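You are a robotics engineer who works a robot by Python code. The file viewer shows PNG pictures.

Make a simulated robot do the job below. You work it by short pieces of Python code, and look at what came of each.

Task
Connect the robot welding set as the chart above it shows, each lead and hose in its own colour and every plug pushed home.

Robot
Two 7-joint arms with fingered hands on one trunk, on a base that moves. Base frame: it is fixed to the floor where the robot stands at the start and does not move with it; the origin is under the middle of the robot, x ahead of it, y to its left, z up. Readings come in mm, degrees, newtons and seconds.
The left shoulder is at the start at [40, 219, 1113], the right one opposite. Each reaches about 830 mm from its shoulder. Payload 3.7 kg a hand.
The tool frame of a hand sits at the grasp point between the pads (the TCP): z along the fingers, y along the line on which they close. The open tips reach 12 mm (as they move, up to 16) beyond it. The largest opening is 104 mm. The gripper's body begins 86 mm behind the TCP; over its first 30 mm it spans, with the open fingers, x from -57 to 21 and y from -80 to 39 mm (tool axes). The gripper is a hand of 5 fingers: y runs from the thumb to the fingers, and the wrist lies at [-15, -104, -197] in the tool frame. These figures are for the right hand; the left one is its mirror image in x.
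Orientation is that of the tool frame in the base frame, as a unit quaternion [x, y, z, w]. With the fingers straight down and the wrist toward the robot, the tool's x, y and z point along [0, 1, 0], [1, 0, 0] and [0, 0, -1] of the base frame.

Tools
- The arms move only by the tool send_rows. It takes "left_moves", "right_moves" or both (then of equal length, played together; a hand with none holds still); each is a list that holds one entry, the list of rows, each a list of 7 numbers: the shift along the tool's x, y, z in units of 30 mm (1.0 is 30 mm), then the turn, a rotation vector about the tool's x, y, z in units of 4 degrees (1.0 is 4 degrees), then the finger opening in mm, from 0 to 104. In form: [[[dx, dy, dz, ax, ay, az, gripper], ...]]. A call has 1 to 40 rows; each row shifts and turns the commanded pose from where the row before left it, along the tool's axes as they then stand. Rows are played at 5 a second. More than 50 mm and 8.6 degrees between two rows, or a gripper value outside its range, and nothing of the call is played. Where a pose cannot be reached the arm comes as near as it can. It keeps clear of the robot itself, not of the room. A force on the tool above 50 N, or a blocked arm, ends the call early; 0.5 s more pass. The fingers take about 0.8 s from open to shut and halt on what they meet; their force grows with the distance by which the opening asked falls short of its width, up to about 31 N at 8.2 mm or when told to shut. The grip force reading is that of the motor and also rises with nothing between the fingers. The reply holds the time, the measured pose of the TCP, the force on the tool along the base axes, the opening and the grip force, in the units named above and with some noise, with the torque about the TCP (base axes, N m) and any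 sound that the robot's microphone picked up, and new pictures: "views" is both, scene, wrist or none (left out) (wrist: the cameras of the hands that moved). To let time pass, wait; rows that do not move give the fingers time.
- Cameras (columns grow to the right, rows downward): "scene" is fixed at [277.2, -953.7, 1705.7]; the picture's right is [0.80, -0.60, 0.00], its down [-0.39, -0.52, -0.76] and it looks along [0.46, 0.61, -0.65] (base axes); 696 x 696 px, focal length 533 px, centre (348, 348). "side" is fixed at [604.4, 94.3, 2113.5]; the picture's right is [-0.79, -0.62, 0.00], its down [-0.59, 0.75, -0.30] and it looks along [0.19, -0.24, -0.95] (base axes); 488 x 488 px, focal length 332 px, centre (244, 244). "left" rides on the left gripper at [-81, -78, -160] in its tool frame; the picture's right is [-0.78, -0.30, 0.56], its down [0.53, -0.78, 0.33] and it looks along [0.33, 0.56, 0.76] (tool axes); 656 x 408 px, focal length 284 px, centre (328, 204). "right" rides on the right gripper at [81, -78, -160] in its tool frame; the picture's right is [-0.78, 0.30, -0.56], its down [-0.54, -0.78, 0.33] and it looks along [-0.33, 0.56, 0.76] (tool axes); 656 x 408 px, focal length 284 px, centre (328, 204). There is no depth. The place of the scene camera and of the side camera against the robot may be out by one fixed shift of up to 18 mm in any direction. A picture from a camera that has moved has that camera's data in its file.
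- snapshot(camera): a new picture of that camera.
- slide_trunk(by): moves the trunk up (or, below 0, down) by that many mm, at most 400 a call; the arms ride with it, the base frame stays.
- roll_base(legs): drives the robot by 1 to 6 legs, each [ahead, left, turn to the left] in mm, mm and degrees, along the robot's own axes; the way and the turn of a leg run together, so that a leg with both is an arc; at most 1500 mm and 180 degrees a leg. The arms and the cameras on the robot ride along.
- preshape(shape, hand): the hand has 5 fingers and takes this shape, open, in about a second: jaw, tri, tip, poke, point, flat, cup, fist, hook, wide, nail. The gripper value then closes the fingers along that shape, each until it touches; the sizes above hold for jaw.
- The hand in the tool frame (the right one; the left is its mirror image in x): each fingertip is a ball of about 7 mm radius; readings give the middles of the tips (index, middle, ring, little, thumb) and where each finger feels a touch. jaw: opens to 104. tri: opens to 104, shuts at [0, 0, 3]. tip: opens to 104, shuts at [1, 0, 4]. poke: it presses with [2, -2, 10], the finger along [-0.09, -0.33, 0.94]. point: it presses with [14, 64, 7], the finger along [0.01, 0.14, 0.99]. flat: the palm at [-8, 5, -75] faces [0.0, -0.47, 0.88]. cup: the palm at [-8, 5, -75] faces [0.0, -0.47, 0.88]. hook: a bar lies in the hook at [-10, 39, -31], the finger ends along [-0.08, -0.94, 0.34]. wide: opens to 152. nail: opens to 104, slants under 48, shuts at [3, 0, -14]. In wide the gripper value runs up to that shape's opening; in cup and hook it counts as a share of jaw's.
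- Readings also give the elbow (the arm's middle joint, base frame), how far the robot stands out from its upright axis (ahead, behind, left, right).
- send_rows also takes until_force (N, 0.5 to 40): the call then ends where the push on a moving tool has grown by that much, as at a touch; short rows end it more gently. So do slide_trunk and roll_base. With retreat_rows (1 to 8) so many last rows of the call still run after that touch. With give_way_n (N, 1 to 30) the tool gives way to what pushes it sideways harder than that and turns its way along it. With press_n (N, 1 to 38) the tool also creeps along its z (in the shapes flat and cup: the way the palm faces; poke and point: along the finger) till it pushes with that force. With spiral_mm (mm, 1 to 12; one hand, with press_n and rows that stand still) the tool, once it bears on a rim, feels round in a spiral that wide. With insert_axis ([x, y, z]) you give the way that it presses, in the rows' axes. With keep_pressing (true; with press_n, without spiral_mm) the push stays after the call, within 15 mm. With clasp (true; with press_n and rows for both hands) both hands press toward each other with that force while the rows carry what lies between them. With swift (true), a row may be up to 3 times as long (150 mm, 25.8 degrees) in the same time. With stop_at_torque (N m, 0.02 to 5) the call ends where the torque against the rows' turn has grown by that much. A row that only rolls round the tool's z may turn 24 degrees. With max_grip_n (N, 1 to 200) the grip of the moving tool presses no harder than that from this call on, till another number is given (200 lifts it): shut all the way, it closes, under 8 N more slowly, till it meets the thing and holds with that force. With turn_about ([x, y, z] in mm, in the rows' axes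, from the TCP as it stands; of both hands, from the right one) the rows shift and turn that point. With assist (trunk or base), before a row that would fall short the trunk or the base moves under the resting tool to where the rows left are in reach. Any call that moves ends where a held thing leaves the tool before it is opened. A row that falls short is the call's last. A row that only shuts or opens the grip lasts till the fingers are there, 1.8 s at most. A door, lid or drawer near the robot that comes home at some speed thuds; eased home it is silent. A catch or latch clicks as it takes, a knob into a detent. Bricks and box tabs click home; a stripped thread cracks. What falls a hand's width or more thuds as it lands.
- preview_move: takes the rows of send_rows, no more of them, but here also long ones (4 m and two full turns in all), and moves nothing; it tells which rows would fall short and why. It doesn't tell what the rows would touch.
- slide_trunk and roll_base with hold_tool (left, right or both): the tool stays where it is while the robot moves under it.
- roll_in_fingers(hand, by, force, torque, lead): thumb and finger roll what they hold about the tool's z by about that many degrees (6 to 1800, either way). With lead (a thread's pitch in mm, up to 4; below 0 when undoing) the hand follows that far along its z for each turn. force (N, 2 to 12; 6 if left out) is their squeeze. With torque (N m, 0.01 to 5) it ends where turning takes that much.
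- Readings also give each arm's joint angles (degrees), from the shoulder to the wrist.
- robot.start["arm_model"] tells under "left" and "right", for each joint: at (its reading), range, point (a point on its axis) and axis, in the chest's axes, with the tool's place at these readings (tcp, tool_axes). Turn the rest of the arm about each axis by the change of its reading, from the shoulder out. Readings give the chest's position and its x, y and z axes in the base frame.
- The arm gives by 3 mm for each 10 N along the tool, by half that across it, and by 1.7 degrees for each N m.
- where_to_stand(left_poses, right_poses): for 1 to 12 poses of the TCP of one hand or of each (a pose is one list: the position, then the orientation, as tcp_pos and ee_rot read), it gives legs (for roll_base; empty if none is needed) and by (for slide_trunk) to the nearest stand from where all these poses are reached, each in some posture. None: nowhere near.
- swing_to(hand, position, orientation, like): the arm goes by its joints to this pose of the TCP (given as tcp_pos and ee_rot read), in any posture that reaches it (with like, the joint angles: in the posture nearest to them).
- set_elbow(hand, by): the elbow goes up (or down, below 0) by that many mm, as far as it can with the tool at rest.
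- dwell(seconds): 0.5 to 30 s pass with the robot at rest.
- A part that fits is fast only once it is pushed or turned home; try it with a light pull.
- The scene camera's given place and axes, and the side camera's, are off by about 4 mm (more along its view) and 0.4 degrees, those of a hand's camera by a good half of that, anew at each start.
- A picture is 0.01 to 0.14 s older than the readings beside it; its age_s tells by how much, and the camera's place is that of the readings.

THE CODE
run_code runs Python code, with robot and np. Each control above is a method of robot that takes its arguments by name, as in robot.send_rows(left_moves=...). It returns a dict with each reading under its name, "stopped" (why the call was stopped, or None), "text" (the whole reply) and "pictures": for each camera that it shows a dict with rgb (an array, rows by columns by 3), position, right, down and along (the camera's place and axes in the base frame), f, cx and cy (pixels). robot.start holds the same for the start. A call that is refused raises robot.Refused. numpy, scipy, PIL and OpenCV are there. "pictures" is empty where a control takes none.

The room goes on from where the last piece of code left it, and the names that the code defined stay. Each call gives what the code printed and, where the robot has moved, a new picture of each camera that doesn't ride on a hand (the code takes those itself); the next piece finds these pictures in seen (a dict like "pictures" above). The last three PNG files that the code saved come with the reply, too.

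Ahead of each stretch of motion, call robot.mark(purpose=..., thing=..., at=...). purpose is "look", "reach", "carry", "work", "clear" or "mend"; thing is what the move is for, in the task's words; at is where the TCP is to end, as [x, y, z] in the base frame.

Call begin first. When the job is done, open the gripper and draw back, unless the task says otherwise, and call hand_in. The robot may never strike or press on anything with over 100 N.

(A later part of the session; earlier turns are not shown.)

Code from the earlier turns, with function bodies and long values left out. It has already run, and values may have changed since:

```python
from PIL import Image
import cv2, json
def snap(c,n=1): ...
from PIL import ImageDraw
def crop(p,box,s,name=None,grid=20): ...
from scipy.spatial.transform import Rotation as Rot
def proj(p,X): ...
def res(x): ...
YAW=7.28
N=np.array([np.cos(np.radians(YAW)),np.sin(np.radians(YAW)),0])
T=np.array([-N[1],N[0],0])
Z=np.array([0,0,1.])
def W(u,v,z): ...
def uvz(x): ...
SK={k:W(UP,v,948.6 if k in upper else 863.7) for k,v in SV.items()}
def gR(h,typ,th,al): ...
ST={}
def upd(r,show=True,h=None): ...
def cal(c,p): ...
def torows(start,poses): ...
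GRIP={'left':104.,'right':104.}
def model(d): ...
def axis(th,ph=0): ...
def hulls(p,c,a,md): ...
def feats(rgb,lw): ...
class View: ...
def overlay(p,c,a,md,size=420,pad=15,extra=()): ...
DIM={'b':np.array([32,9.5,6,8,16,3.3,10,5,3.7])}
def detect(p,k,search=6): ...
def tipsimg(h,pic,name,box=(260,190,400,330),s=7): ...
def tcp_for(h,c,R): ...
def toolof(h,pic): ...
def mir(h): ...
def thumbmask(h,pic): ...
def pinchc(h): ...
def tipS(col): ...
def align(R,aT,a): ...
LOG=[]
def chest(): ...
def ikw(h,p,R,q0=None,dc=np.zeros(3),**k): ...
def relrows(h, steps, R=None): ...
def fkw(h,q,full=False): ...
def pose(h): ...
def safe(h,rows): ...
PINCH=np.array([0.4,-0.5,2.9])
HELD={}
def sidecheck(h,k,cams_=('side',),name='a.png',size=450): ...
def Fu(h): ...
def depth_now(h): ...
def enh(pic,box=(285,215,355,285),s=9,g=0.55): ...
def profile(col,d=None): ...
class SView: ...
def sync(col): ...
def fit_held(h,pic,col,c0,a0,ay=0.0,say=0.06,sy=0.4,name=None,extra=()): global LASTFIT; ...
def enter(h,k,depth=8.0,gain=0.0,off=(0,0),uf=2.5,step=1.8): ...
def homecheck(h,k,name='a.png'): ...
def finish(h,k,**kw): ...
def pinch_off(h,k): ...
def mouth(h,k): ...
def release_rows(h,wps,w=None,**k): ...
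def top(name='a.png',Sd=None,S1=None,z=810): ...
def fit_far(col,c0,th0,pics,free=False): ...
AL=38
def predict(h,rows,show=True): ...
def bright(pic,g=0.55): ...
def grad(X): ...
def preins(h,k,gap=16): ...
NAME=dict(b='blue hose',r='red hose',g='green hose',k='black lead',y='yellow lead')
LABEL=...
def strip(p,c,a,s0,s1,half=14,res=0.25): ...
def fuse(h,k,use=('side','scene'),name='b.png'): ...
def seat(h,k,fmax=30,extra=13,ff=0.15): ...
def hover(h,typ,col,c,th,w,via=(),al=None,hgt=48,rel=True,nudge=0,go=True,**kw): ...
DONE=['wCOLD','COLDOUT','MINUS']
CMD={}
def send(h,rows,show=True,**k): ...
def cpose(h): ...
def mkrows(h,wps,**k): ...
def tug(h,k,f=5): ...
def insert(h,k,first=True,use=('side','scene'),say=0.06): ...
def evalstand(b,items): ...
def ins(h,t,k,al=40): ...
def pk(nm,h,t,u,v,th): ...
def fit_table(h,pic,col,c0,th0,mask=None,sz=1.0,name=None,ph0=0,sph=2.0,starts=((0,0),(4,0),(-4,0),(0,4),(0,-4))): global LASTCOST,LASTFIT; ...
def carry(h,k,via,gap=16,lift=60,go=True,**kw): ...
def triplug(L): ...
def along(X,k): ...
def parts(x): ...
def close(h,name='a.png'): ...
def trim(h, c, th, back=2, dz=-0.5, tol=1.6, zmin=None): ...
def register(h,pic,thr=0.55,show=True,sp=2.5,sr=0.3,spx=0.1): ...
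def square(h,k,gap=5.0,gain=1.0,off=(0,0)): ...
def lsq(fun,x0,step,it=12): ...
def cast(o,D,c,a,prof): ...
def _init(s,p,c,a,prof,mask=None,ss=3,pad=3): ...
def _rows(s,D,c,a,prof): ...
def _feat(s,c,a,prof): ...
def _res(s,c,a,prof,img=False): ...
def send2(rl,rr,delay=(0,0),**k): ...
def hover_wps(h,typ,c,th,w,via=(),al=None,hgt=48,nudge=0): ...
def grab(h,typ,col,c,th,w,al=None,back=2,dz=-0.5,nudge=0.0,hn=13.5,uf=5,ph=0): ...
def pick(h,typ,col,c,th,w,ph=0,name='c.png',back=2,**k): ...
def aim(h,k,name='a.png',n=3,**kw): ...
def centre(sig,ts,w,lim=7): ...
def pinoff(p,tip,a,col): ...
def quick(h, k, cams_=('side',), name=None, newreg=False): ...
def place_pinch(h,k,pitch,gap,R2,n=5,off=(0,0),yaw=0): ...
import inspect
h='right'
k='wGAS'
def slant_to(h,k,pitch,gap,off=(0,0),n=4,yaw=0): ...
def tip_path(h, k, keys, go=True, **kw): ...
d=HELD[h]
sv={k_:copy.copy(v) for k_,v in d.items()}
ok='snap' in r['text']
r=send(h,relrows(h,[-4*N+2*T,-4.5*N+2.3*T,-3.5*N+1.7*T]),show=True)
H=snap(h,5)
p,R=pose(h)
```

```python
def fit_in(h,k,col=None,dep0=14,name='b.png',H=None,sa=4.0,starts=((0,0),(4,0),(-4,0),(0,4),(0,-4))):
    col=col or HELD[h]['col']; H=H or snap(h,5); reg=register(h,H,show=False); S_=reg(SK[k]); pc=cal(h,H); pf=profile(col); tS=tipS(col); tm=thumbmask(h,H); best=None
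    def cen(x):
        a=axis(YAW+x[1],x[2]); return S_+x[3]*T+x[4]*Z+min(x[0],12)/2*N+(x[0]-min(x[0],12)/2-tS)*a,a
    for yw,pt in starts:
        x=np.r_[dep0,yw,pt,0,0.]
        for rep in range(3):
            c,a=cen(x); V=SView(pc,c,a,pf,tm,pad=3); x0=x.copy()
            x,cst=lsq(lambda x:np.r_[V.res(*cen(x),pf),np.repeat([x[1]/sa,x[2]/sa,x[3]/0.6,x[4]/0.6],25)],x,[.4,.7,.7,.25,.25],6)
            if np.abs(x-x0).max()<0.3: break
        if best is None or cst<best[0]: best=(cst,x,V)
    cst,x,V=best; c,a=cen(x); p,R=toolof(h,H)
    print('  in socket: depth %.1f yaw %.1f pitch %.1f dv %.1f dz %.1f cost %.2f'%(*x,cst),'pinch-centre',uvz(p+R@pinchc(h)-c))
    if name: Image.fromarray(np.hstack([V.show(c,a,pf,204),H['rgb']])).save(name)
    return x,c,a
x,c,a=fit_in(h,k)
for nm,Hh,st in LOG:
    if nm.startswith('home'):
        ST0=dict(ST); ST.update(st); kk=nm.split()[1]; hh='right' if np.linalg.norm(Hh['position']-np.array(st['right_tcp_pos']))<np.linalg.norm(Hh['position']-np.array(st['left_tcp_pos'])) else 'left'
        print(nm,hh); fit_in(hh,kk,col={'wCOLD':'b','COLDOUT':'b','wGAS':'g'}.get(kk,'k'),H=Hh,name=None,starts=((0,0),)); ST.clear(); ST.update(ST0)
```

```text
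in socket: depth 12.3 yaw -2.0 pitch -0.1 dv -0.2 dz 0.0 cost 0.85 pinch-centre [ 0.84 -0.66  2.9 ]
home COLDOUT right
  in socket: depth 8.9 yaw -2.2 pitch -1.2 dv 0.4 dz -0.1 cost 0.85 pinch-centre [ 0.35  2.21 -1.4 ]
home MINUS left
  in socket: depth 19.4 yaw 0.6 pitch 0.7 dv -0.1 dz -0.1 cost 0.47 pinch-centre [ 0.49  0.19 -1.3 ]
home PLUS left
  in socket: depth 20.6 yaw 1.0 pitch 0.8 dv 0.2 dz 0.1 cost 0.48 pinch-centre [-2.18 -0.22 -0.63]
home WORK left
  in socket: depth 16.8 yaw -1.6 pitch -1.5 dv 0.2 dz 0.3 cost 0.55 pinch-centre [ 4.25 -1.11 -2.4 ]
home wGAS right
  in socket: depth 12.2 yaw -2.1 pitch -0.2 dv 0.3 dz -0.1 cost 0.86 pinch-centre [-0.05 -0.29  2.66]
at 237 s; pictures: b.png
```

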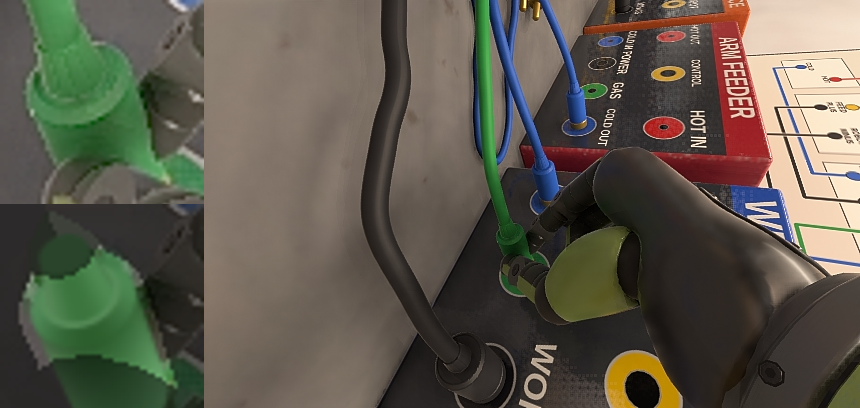

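```python
GRIP[h]=25
rows=relrows(h,[-2*N-0.3*T+0.3*Z,-1*N,-1*N-0.6*Z,-3*N-2.2*Z,-2.4*N-1.9*Z])
r=send(h,rows)
x,c,a=fit_in(h,k); print(np.array(ST[h+'_fingertips'])[[0,4]]); p,R=pose(h); print('nominal pinch - centre',uvz(p+R@PINCH-c))
```

```text
t 238.0 stopped: None
  right uvz [ 839.36 -681.86  861.1 ] F [-0.08 -0.6  -0.2 ] w 28.6 g 0.1 q [86.8, 16.7, -112.8, 57.9, -30.7, 26.6, 62.0] elb [ 465. -887. 1126.]
  | right joints allow a turn about the tool's z of: [240.0, -240.0]
  in socket: depth 9.6 yaw -2.0 pitch 0.4 dv 0.5 dz -0.4 cost 0.70 pinch-centre [ 0.99 -2.57 -1.5 ]
[[ -0.1  20.6   4.2]
 [ -1.  -20.1   2.8]]
nominal pinch - centre [-0.09 -3.36 -1.67]
at 238 s; pictures: scene, side, b.png
```

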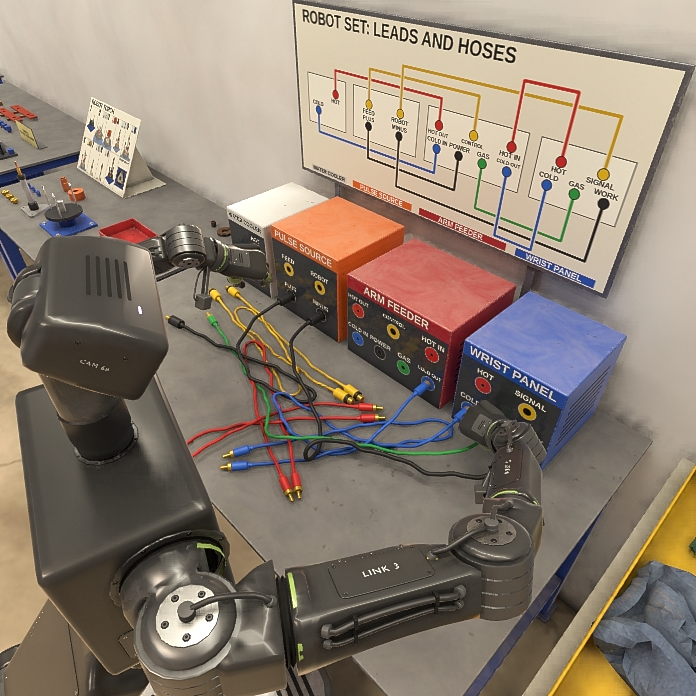

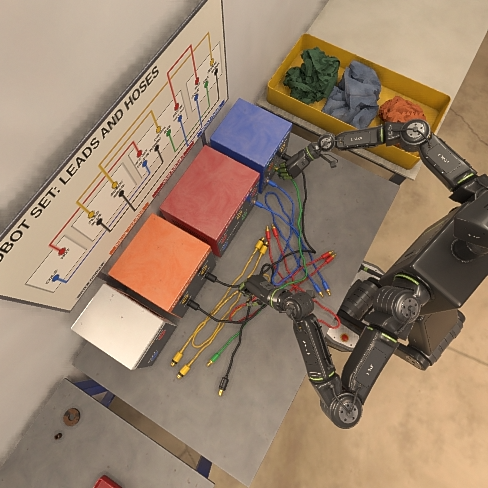

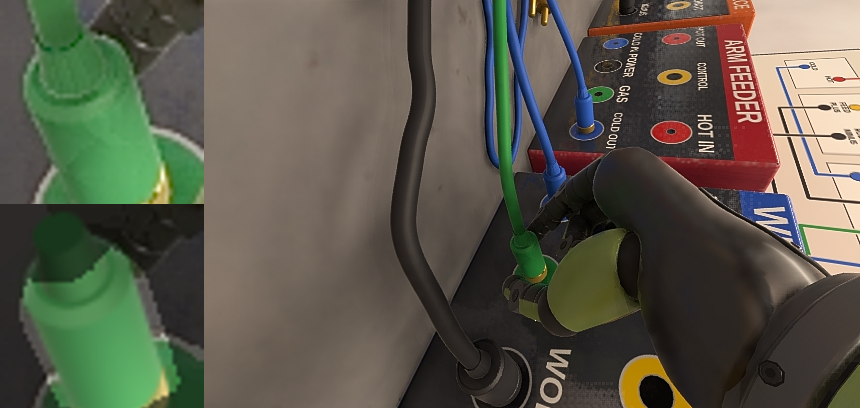

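```python
def seat2(h,k,dep,fmax=30,extra=13,ff=0.25,yaw=4.0,lat=(0,0),step=2.6,zz=0.0):
    d=HELD[h]; L=DIM[d['col']][4]-dep+extra; n=int(np.ceil(L/step)); p,R=pose(h); pin=pinchc(h); sg=np.sign(R[:,1]@T); poses=[]
    for i in range(n):
        s=L*(i+1)/n; w=np.clip((s-(L-extra-3))/(extra+3),0,1); l=min(1,(i+1)/2)
        Rk=Rot.from_rotvec(np.radians(sg*yaw*w)*Z).as_matrix()@R
        poses.append((p+R@pin+s*N+(lat[0]*l-sg*ff*extra*w)*T+(lat[1]*l+zz*w)*Z-Rk@pin,Rk,0))
    r=send(h,torows((p,R),poses),until_force=float(np.clip(fmax+min(0,Fu(h)),5,40))); depth_now(h); mouth(h,k)
    return r,('snap' in r['text'] or 'click' in r['text'])
GRIP[h]=25; rows=relrows(h,[1.7*T+0.9*Z-1.0*N]); rows+=[[0,0,0,0,0,0,0.]]
r=send(h,rows); mouth(h,k)
x,c,a=fit_in(h,k,dep0=10); p,R=pose(h); d=HELD[h]; d.update(cT=R.T@(c-p),aT=R.T@a,cT0=R.T@(c-p)); d['tipT']=d['cT']+tipS('g')*d['aT']; d['S']=SK[k]
```

```text
t 240.2 stopped: None
  right uvz [ 839.24 -679.63  863.5 ] F [ 4.   -1.82  0.6 ] w 13.1 g 30.9 q [87.4, 16.7, -113.2, 58.8, -30.8, 26.1, 62.7] elb [ 464. -884. 1129.]
  | right_touch: [[0.8, 10.8, 3.0], -, -, -, [0.3, -5.4, 2.3]]
  | right joints allow a turn about the tool's z of: [240.0, -240.0]
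  F [ 4.   -1.82  0.6 ] moment about mouth [-0.003, 0.04, 0.042] tips [[1.4, 14.1, 3.4], [-0.6, -10.9, 1.6]]
  in socket: depth 8.7 yaw -1.2 pitch -0.3 dv 0.1 dz 0.2 cost 0.60 pinch-centre [ 0.53  1.59 -0.52]
at 240 s; pictures: scene, side, b.png
```

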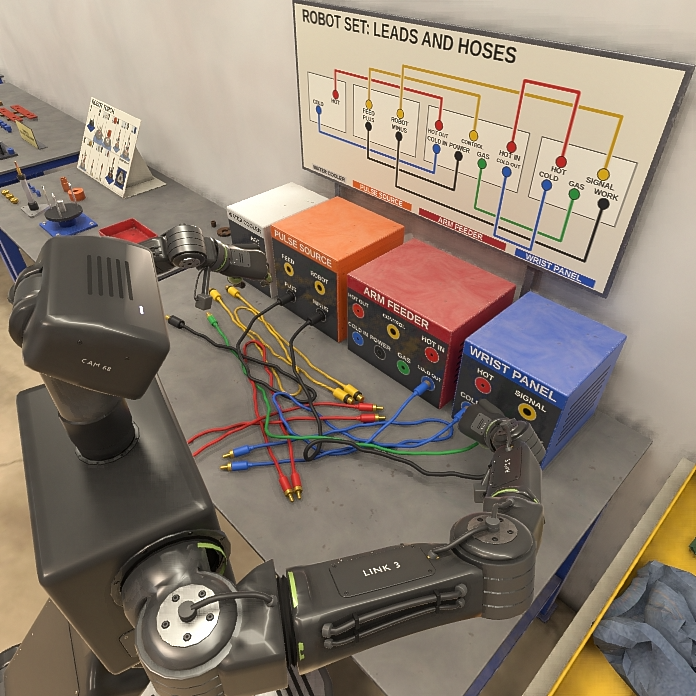

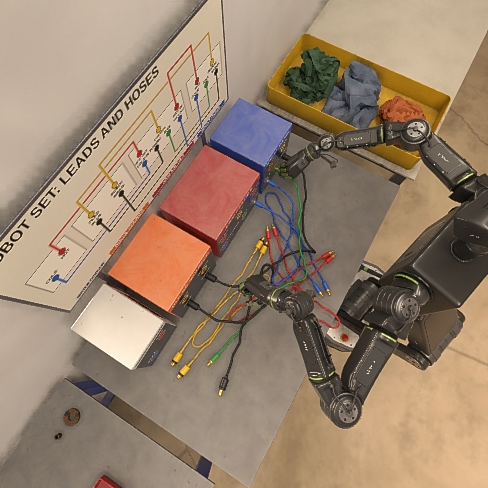

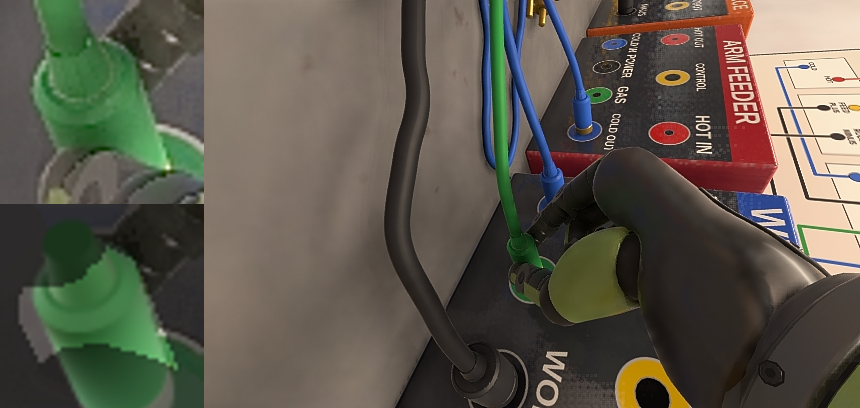

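```python
robot.mark(purpose="work",thing="push plug into "+LABEL[k],at=list(SK[k]-24*N))
r,ok=seat2(h,k,7.0,fmax=34,lat=(-0.8,0))
print('snap',ok)
if ok: r,dep=tug(h,k)
x,c,a=fit_in(h,k,dep0=15)
```

```text
t 242.5 stopped: None
  right uvz [ 849.03 -681.18  863.4 ] F [-27.28  -2.87   5.6 ] w 14.1 g 31.1 q [83.7, 12.3, -107.9, 45.5, -29.2, 38.3, 54.9] elb [ 471. -862. 1108.]
  | right_touch: [[0.9, 10.1, 3.0], -, -, -, [7.8, -4.8, 1.1]]
  | right joints allow a turn about the tool's z of: [200.0, -30.0]
  depth/offset by hand pose [15.83  3.52  1.09]
  F [-27.28  -2.87   5.6 ] moment about mouth [-0.063, 0.133, 0.298] tips [[1.4, 14.1, 3.4], [7.8, -9.1, 1.5]]
snap False
  in socket: depth 14.1 yaw -1.6 pitch 1.2 dv 0.2 dz 0.3 cost 0.83 pinch-centre [-0.01  1.32 -1.24]
at 242 s; pictures: scene, side, b.png
```

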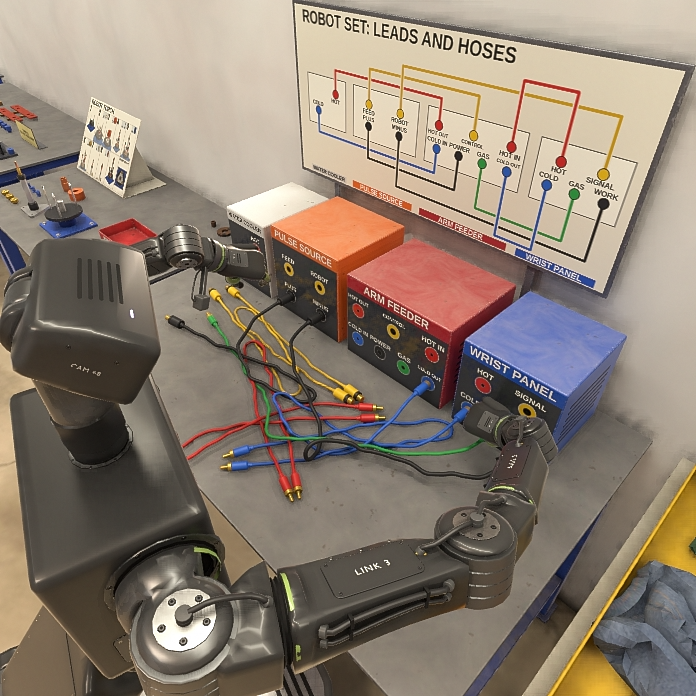

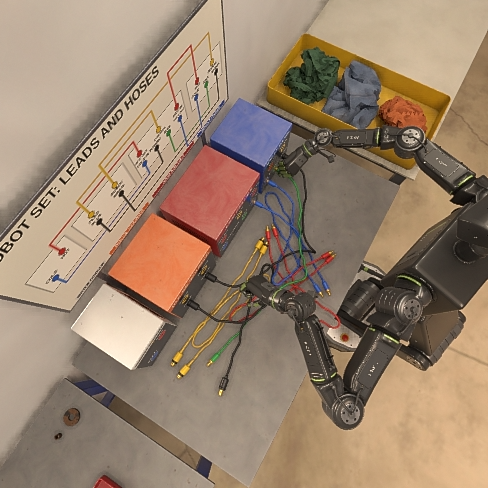

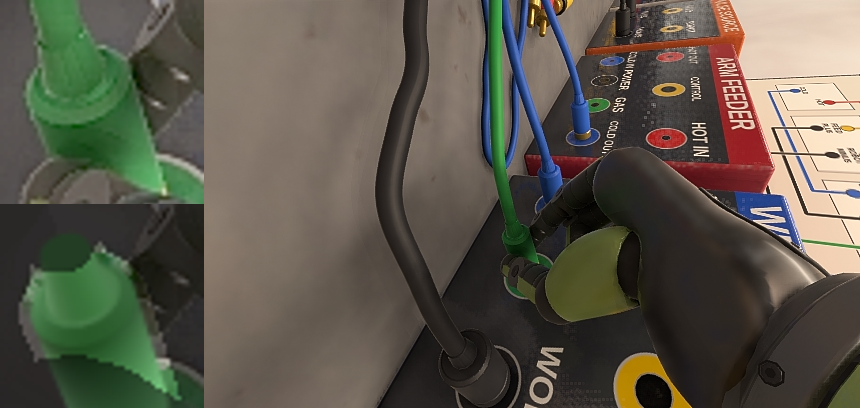

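```python
def turn_mouth(h,k,yaw,dz=0,dn=0,n=4,uf=12,pitch=0):
    p,R=pose(h); M=SK[k]; poses=[]
    for i in range(n):
        l=(i+1)/n; Q=Rot.from_rotvec(np.radians(yaw*l)*Z-np.radians(pitch*l)*T).as_matrix(); poses.append((M+Q@(p-M)+l*(dz*Z+dn*N),Q@R,0))
    r=send(h,torows((p,R),poses),until_force=uf); depth_now(h); mouth(h,k); return r,('snap' in r['text'] or 'click' in r['text'])
r,ok=turn_mouth(h,k,8,dz=1.8,dn=0.5,n=5,uf=18)
print('snap',ok)
x,c,a=fit_in(h,k,dep0=15)
```

```text
t 243.8 stopped: None
  right uvz [ 853.72 -683.09  865.7 ] F [-17.86   0.67   2.3 ] w 14.4 g 31.8 q [81.2, 7.6, -103.6, 31.5, -27.7, 52.5, 44.3] elb [ 483. -840. 1096.]
  | right_touch: [[1.1, 12.7, 3.2], -, -, -, [8.1, -3.1, 0.6]]
  | right joints allow a turn about the tool's z of: [190.0, -10.0]
  | heard: snap
  depth/offset by hand pose [21.55  6.11  0.95]
  F [-17.86   0.67   2.3 ] moment about mouth [-0.01, 0.035, 0.125] tips [[-0.1, 15.9, 3.5], [10.4, -6.5, 0.1]]
snap True
  in socket: depth 14.5 yaw -1.5 pitch -0.0 dv 0.2 dz -0.2 cost 0.61 pinch-centre [ 3.17  0.85 -0.33]
at 244 s; pictures: scene, side, b.png
```

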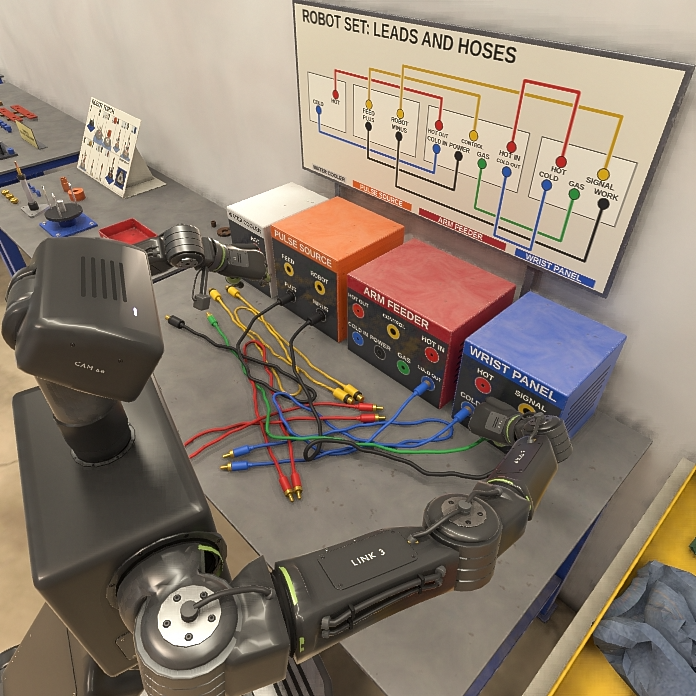

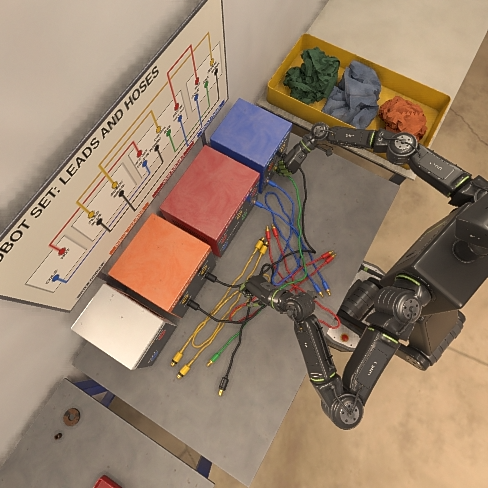

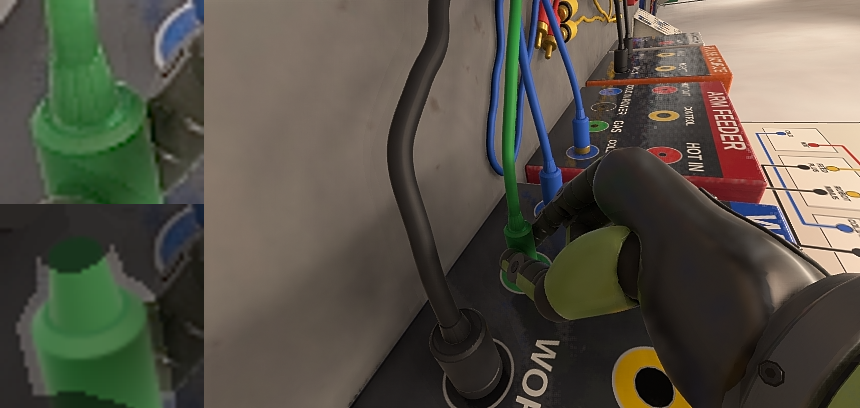

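```python
CMD[h]=None
r,dep=tug(h,k); mouth(h,k)
x,c,a=fit_in(h,k,dep0=15)
Sd,S1=top('top.png')
```

```text
pull L 13.8 F [ 8.64  2.12 -0.6 ] None []
  depth/offset by hand pose [17.92  5.26  2.37]
  F [ 8.64  2.12 -0.6 ] moment about mouth [-0.013, -0.017, -0.079] tips [[-0.1, 15.9, 3.5], [6.4, -7.2, 1.0]]
  in socket: depth 14.1 yaw -0.1 pitch 0.4 dv 0.0 dz 0.3 cost 0.68 pinch-centre [2.5  0.95 0.22]
at 245 s; pictures: scene, side, b.png, top.png
```

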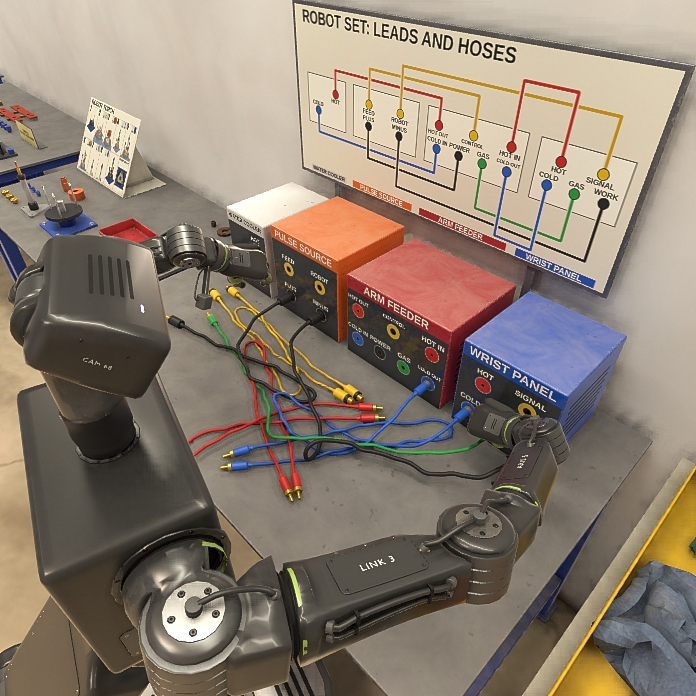

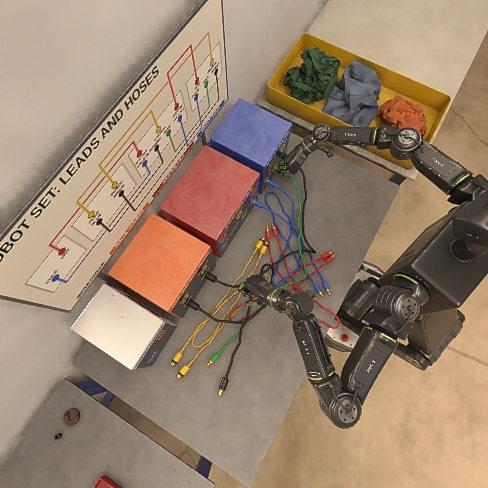

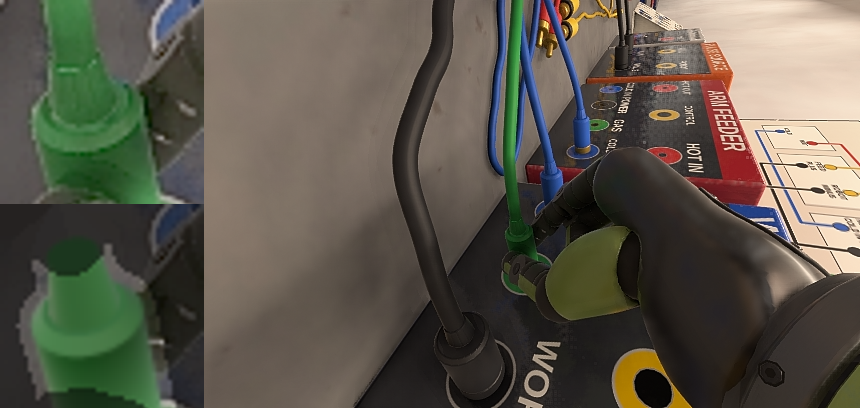

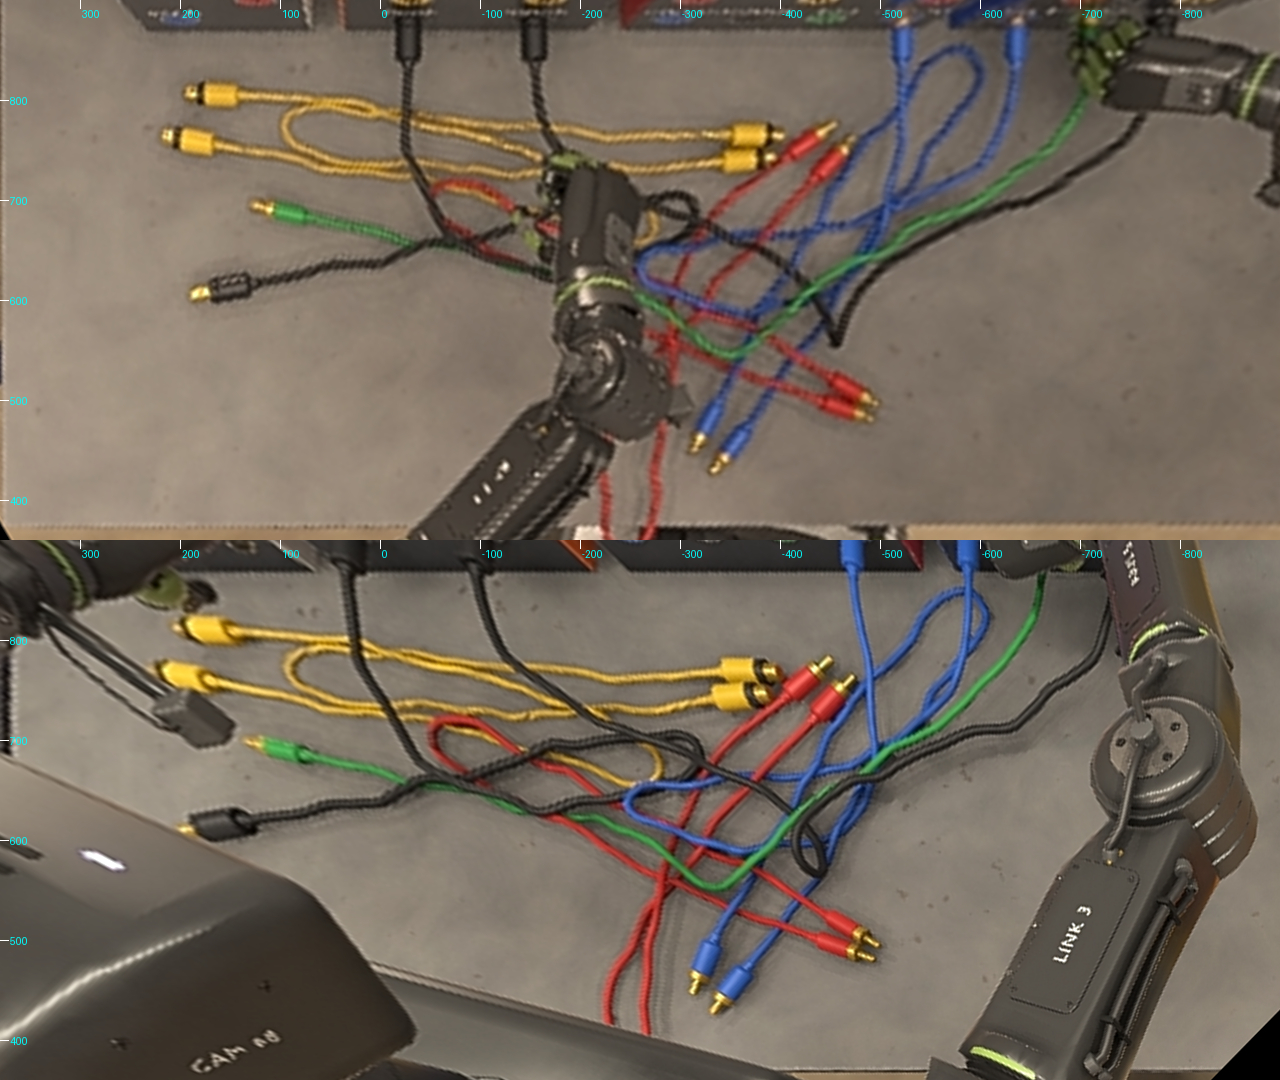

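```python
DONE.append('wGAS')
print({k_:v for k_,v in ST.items() if 'chest' in k_ or 'trunk' in k_ or 'robot' in k_ or 'stands' in k_})
Sd=snap('side',10); S1=snap('scene',10); pics=[cal('side',Sd),cal('scene',S1)]
rA1=fit_far('r',W(755,-420,809),YAW-55,pics); rA2=fit_far('r',W(735,-448,809),YAW-45,pics)
def near(pic,cam,u0,u1,v0,v1,z=809,s=5):
    p=cal(cam,pic); us=np.arange(u1,u0,-1/s); vs=np.arange(v1,v0,-1/s); U,V=np.meshgrid(us,vs,indexing='ij'); uv=proj(p,U[...,None]*N+V[...,None]*T+z*Z)
    im=Image.fromarray(cv2.remap(p['rgb'],(uv[...,0]-0.5).astype(np.float32),(uv[...,1]-0.5).astype(np.float32),cv2.INTER_CUBIC)); d=ImageDraw.Draw(im)
    for u in range(int(np.ceil(u0/20))*20,u1,20): d.line([0,(u1-u)*s,8,(u1-u)*s],fill='white'); d.text((10,(u1-u)*s-5),str(u),fill='cyan')
    for v in range(int(np.ceil(v0/20))*20,v1,20): d.line([(v1-v)*s,0,(v1-v)*s,8],fill='white'); d.text(((v1-v)*s+2,8),str(v),fill='cyan')
    return np.array(im)
Image.fromarray(np.hstack([near(Sd,'side',670,820,-510,-330,s=4),near(S1,'scene',670,820,-510,-330,s=4)])).save('a.png')
```

```text
{'trunk travel left (down, up)': [-388.0, 84.0], 'robot x, y, heading': [267.4, -481.3, -7.9], 'stands out': [681.0, 351.0, 593.0, 335.0], 'chest position': [271.6, -480.5, 1149.5], 'chest axes': [[0.9909, -0.1348, -0.0031], [0.1348, 0.9909, -0.0024], [0.0034, 0.0019, 1.0]]}
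  far: c [ 803.   -322.24  809.52] uv [ 755.69 -421.39  809.52] th -43.0 cost 1.91
  far: c [ 785.74 -351.29  809.25] uv [ 734.89 -448.02  809.25] th -35.7 cost 2.52
at 245 s; pictures: a.png
```

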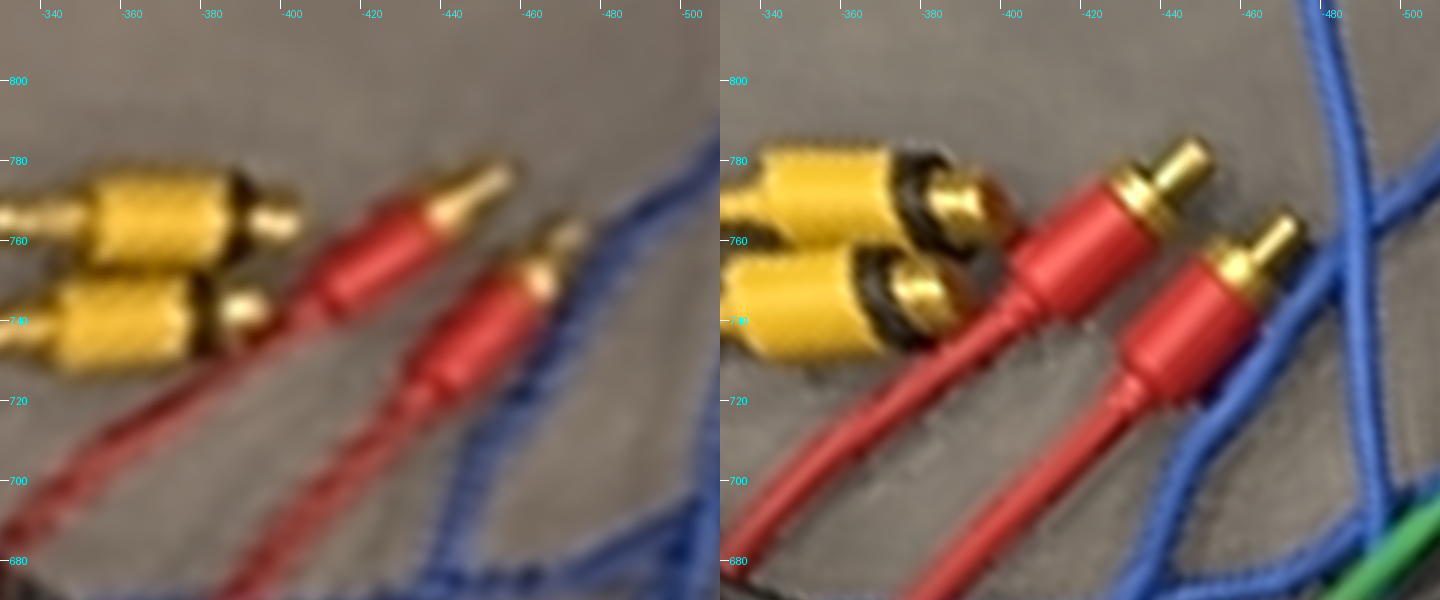

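```python
for nm,Hh,st in LOG:
    if nm.startswith('open') or nm.startswith('above'):
        hh='right' if np.linalg.norm(Hh['position']-np.array(st['right_tcp_pos']))<np.linalg.norm(Hh['position']-np.array(st['left_tcp_pos'])) else 'left'
        print(nm,hh,st[hh+'_gripper_width'],np.array(st[hh+'_fingertips'])[[0,4]].tolist())
print(PINCH,AL)
its=[pk('rA1','right','L',756,-421,-50),pk('rA2','right','L',735,-448,-43),ins('right','L','wHOT'),ins('right','L','HOTIN'),ins('right','L','SIGNAL'),ins('right','L','ROBOT'),pk('yB1','right','L',765,-368,-90),pk('yB2','right','L',741,-360,-90)]
evalstand((205,-514,-15.2,1149),its)
for b in [(205,-340,0,1149),(205,-330,-10,1149),(205,-300,-15,1149)]: evalstand(b,its)
```

```text
above bB1 right 31.6 [[-0.1, 23.5, 3.5], [-1.7, -23.5, 3.0]]
open b right 30.2 [[0.0, 22.7, 4.7], [0.5, -22.8, 2.7]]
above kB1 left 40.2 [[-1.3, 27.1, 4.2], [0.3, -28.2, 3.3]]
open k left 32.0 [[-0.2, 23.9, 4.4], [-0.2, -24.6, 2.7]]
above k left 34.5 [[0.1, 24.1, 4.1], [0.1, -24.7, 2.7]]
open k left 32.4 [[-0.2, 23.1, 3.8], [0.1, -23.6, 3.0]]
above k left 34.8 [[-0.1, 24.6, 4.2], [-0.2, -25.8, 3.6]]
open k left 34.8 [[-0.1, 24.6, 4.2], [-0.2, -25.8, 3.6]]
above g left 28.8 [[0.1, 22.1, 4.1], [0.6, -22.8, 3.3]]
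open g left 28.8 [[0.1, 22.1, 4.1], [0.6, -22.8, 3.3]]
open left 31.6 [[0.5, 23.3, 4.0], [0.7, -24.2, 3.0]]
open g left 29.4 [[0.3, 21.4, 4.2], [1.0, -23.0, 2.6]]
above g right 31.6 [[0.3, 21.4, 3.4], [-0.1, -24.7, 2.6]]
open g right 31.6 [[0.3, 21.4, 3.4], [-0.1, -24.7, 2.6]]
[ 0.4 -0.5  2.9] 38
(205, -514, -15.2, 1149) rA1:NO L554 m2=2 el996 | rA2:ok L517 m2=10 el973 | wHOT:ok L560 m2=34 el1135 | HOTIN:ok L574 m2=18 el1111 | SIGNAL:ok L570 m2=42 el1118 | ROBOT:NO L587 m2=2 el1076 | yB1:NO L566 m2=2 el1003 | yB2:NO L559 m2=2 el995
(205, -340, 0, 1149) rA1:ok L428 m6=40 el974 | rA2:ok L395 m4=37 el948 | wHOT:ok L533 m4=64 el1111 | HOTIN:ok L504 m2=64 el1089 | SIGNAL:ok L575 m4=46 el1097 | ROBOT:ok L588 m2=11 el1115 | yB1:ok L540 m6=16 el1013 | yB2:ok L526 m2=12 el931
(205, -330, -10, 1149) rA1:ok L458 m2=37 el973 | rA2:ok L426 m4=45 el959 | wHOT:ok L571 m4=47 el1092 | HOTIN:ok L543 m2=49 el1131 | SIGNAL:ok L611 m4=9 el1124 | ROBOT:NO L594 m2=2 el1106 | yB1:ok L566 m2=7 el1011 | yB2:ok L552 m2=9 el1006
(205, -300, -15, 1149) rA1:ok L467 m2=36 el974 | rA2:ok L437 m2=44 el974 | wHOT:ok L600 m4=28 el1107 | HOTIN:ok L566 m2=42 el1120 | SIGNAL:NO L607 m4=19 el1109 | ROBOT:NO L592 m2=2 el1106 | yB1:ok L567 m2=6 el1009 | yB2:ok L551 m2=8 el1002
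at 245 s; pictures: none, as the robot has not moved
```

```python
h='right'; CMD[h]=None
def base_now():
    x,y,hd=ST['robot x, y, heading']; b=uvz(np.array([x,y,0.])); return b[0],b[1],hd-YAW
def before(b1,u,v):
    # where a point must be now so that it rides to (u,v) when the base goes to b1
    b0=base_now(); a=np.radians(b0[2]-b1[2]); du,dv=u-b1[0],v-b1[1]
    return b0[0]+du*np.cos(a)-dv*np.sin(a),b0[1]+du*np.sin(a)+dv*np.cos(a),b0[2]-b1[2]
def leg_to(b1):
    b0=base_now(); a=np.radians((b0[2]+b1[2])/2); du,dv=b1[0]-b0[0],b1[1]-b0[1]
    return [float(du*np.cos(a)+dv*np.sin(a)),float(-du*np.sin(a)+dv*np.cos(a)),float(b1[2]-b0[2])]
b1=(201,-338,0); print(base_now(),leg_to(b1))
u_,v_,dth=before(b1,745,-425); print(u_,v_,dth)
rows=release_rows(h,[(W(u_,v_,955),gR(h,'L',YAW-48+dth,40),24)]); predict(h,rows); print(len(rows))
if safe(h,rows):
    robot.mark(purpose="clear",thing="green plug",at=list(W(u_,v_,955)))
    r=send(h,rows)
    if not r['stopped']:
        robot.mark(purpose="reach",thing="red hose plug",at=list(W(745,-425,955)))
        r=upd(robot.roll_base(legs=[leg_to(b1)])); CMD.clear(); print(base_now())
        Sd,S1=top('top.png')
        H=snap(h,4); Image.fromarray(H['rgb']).save('h.png')
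```

```text
(np.float64(204.25486924555415), np.float64(-511.3046043108565), -15.18) [-26.117011440310808, 171.3563006211761, 15.18]
706.4924470072732 -737.7166523207653 -15.18
  predicted q [ 129.    8. -144.  112.   45.  -48.   74.] e 0.0 elbow [ 431. -826. 1335.] lowest 1103
15
t 250.8 stopped: None
  right uvz [ 705.05 -739.71  954.9 ] F [ 0.01  0.1  -0.3 ] w 22.7 g 0.1 q [122.6, 14.5, -135.9, 111.4, 45.5, -54.4, 64.2] elb [ 431. -869. 1306.]
  | right joints allow a turn about the tool's z of: [130.0, -30.0]
t 253.0 stopped: None
  left uvz [ 569.18  158.55 1032.1 ] F [0.46 0.45 0.  ] w 30.9 g 0.0 q [114.7, 108.0, -98.1, 131.2, 59.6, -68.9, -7.2] elb [ 168.  188. 1116.]
  right uvz [ 742.76 -430.29  956.8 ] F [ 0.8  0.7 -0.7] w 22.7 g 0.0 q [122.6, 14.6, -135.9, 111.4, 45.4, -54.4, 64.2] elb [ 512. -625. 1307.]
(np.float64(198.3097971840481), np.float64(-338.4578915327898), 0.1200000000000001)
at 253 s; pictures: scene, side, top.png, h.png
```

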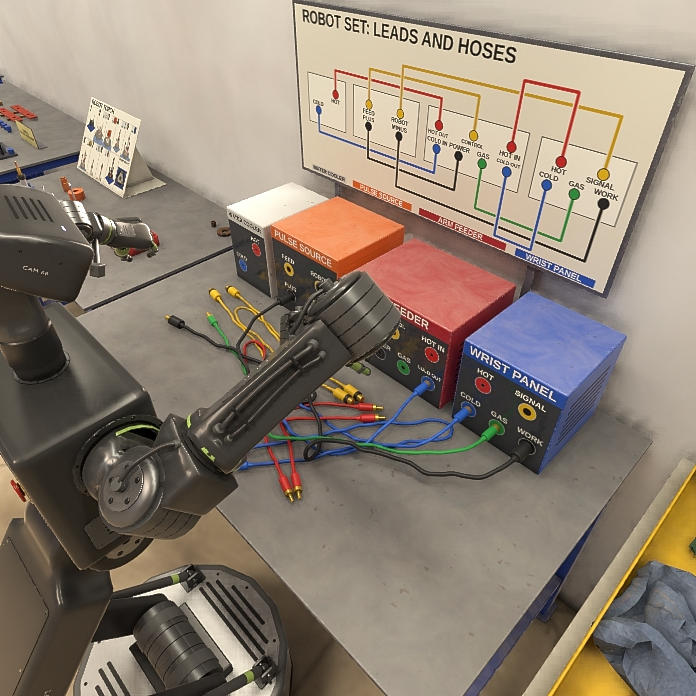

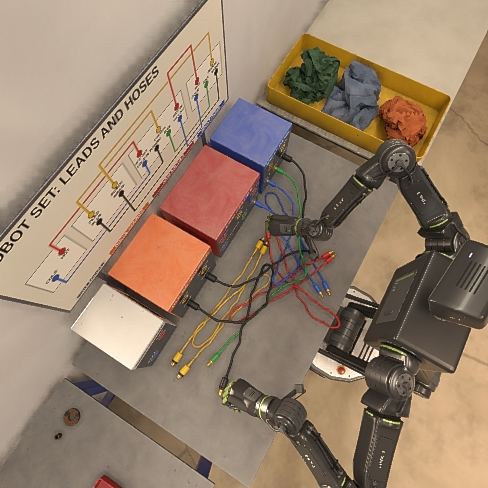

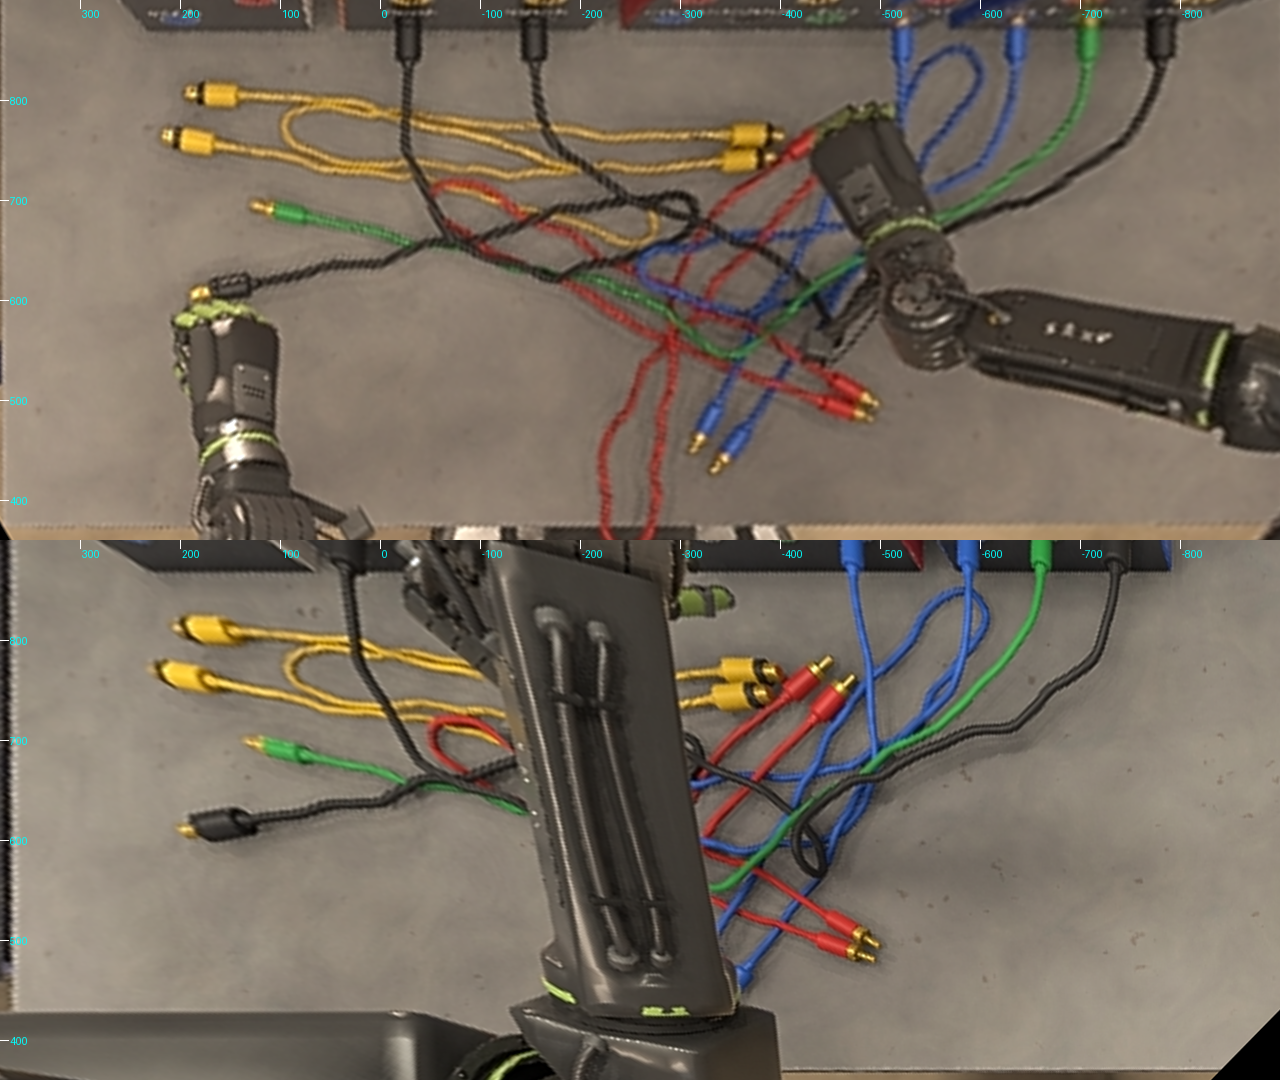

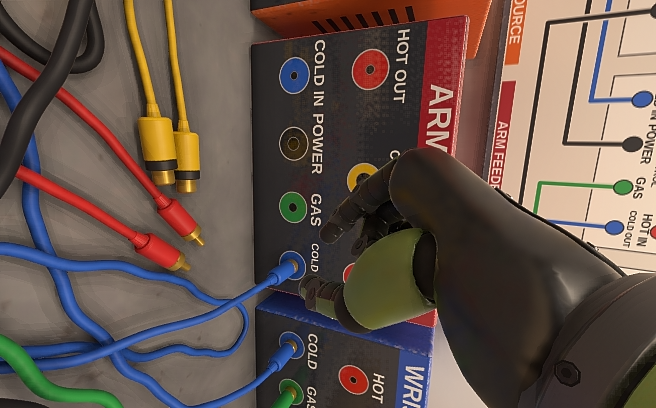

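```python
c1,th1=fit_table(h,H,'r',rA1[0],rA1[1],name=None); c2,th2=fit_table(h,H,'r',rA2[0],rA2[1],name=None)
def hover2(h,typ,col,c,th,w,al=40,hgt=48,back=2,nudge=0,via=(),rel=False,go=True,pre=35,**kw):
    Rg=gR(h,typ,th,al); pt=tcp_for(h,c-back*axis(th),Rg)+nudge*Rg[:,1]
    wps=[(W(*v[:3]),gR(h,typ if len(v)<5 else v[4],YAW+v[3],al),w) for v in via]+([(pt+(hgt+pre)*Z,Rg,w)] if pre else [])+[(pt+hgt*Z,Rg,w)]
    rows=release_rows(h,wps,**kw) if rel else mkrows(h,wps,**kw); predict(h,rows)
    if not safe(h,rows) or not go: return None
    if rel:
        robot.mark(purpose="clear",thing=NAME[HELD[h]['col']]+" plug",at=list(pose(h)[0]-28*N+42*Z)); send(h,rows[:1],show=False); rows=rows[1:]
    robot.mark(purpose="reach",thing=NAME[col]+" plug",at=list(pt))
    r=send(h,rows); H=snap(h,5); LOG.append(('above '+col,H,dict(ST))); return H
H=hover2(h,'L','r',c1,th1,22,al=41,back=-1,pre=0)
c1,th1=fit_table(h,H,'r',c1,th1,name='a.png'); c2,th2=fit_table(h,H,'r',c2,th2)
print(np.array(ST[h+'_fingertips'])[[0,4]])
crop(bright(H),(150,110,400,330),4,'c.png',0)
```

```text
table: c [ 802.89 -322.41  809.54] uv [ 755.56 -421.55  809.54] th -45.8 pitch 3.7 cost 1.02
  table: c [ 785.54 -349.21  809.5 ] uv [ 734.96 -445.93  809.5 ] th -35.7 pitch -0.3 cost 0.60
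  predicted q [ 107.    8. -138.  101.   37.  -60.   74.] e 0.0 elbow [ 548. -585. 1231.] lowest 1231
t 254.3 stopped: None
  right uvz [ 758.81 -423.07  861.  ] F [ 0.26 -0.34  0.2 ] w 20.8 g 0.1 q [99.0, 15.0, -126.6, 101.0, 33.3, -67.2, 62.4] elb [ 549. -628. 1186.]
  | right joints allow a turn about the tool's z of: [140.0, -150.0]
  table: c [ 803.66 -324.35  809.97] uv [ 756.08 -423.58  809.97] th -45.8 pitch 4.0 cost 0.72
  table: c [ 786.49 -351.33  809.3 ] uv [ 735.63 -448.16  809.3 ] th -35.9 pitch 0.2 cost 0.71
[[  0.   18.6   4.2]
 [  0.1 -19.5   3.5]]
at 254 s; pictures: scene, side, a.png, c.png
```

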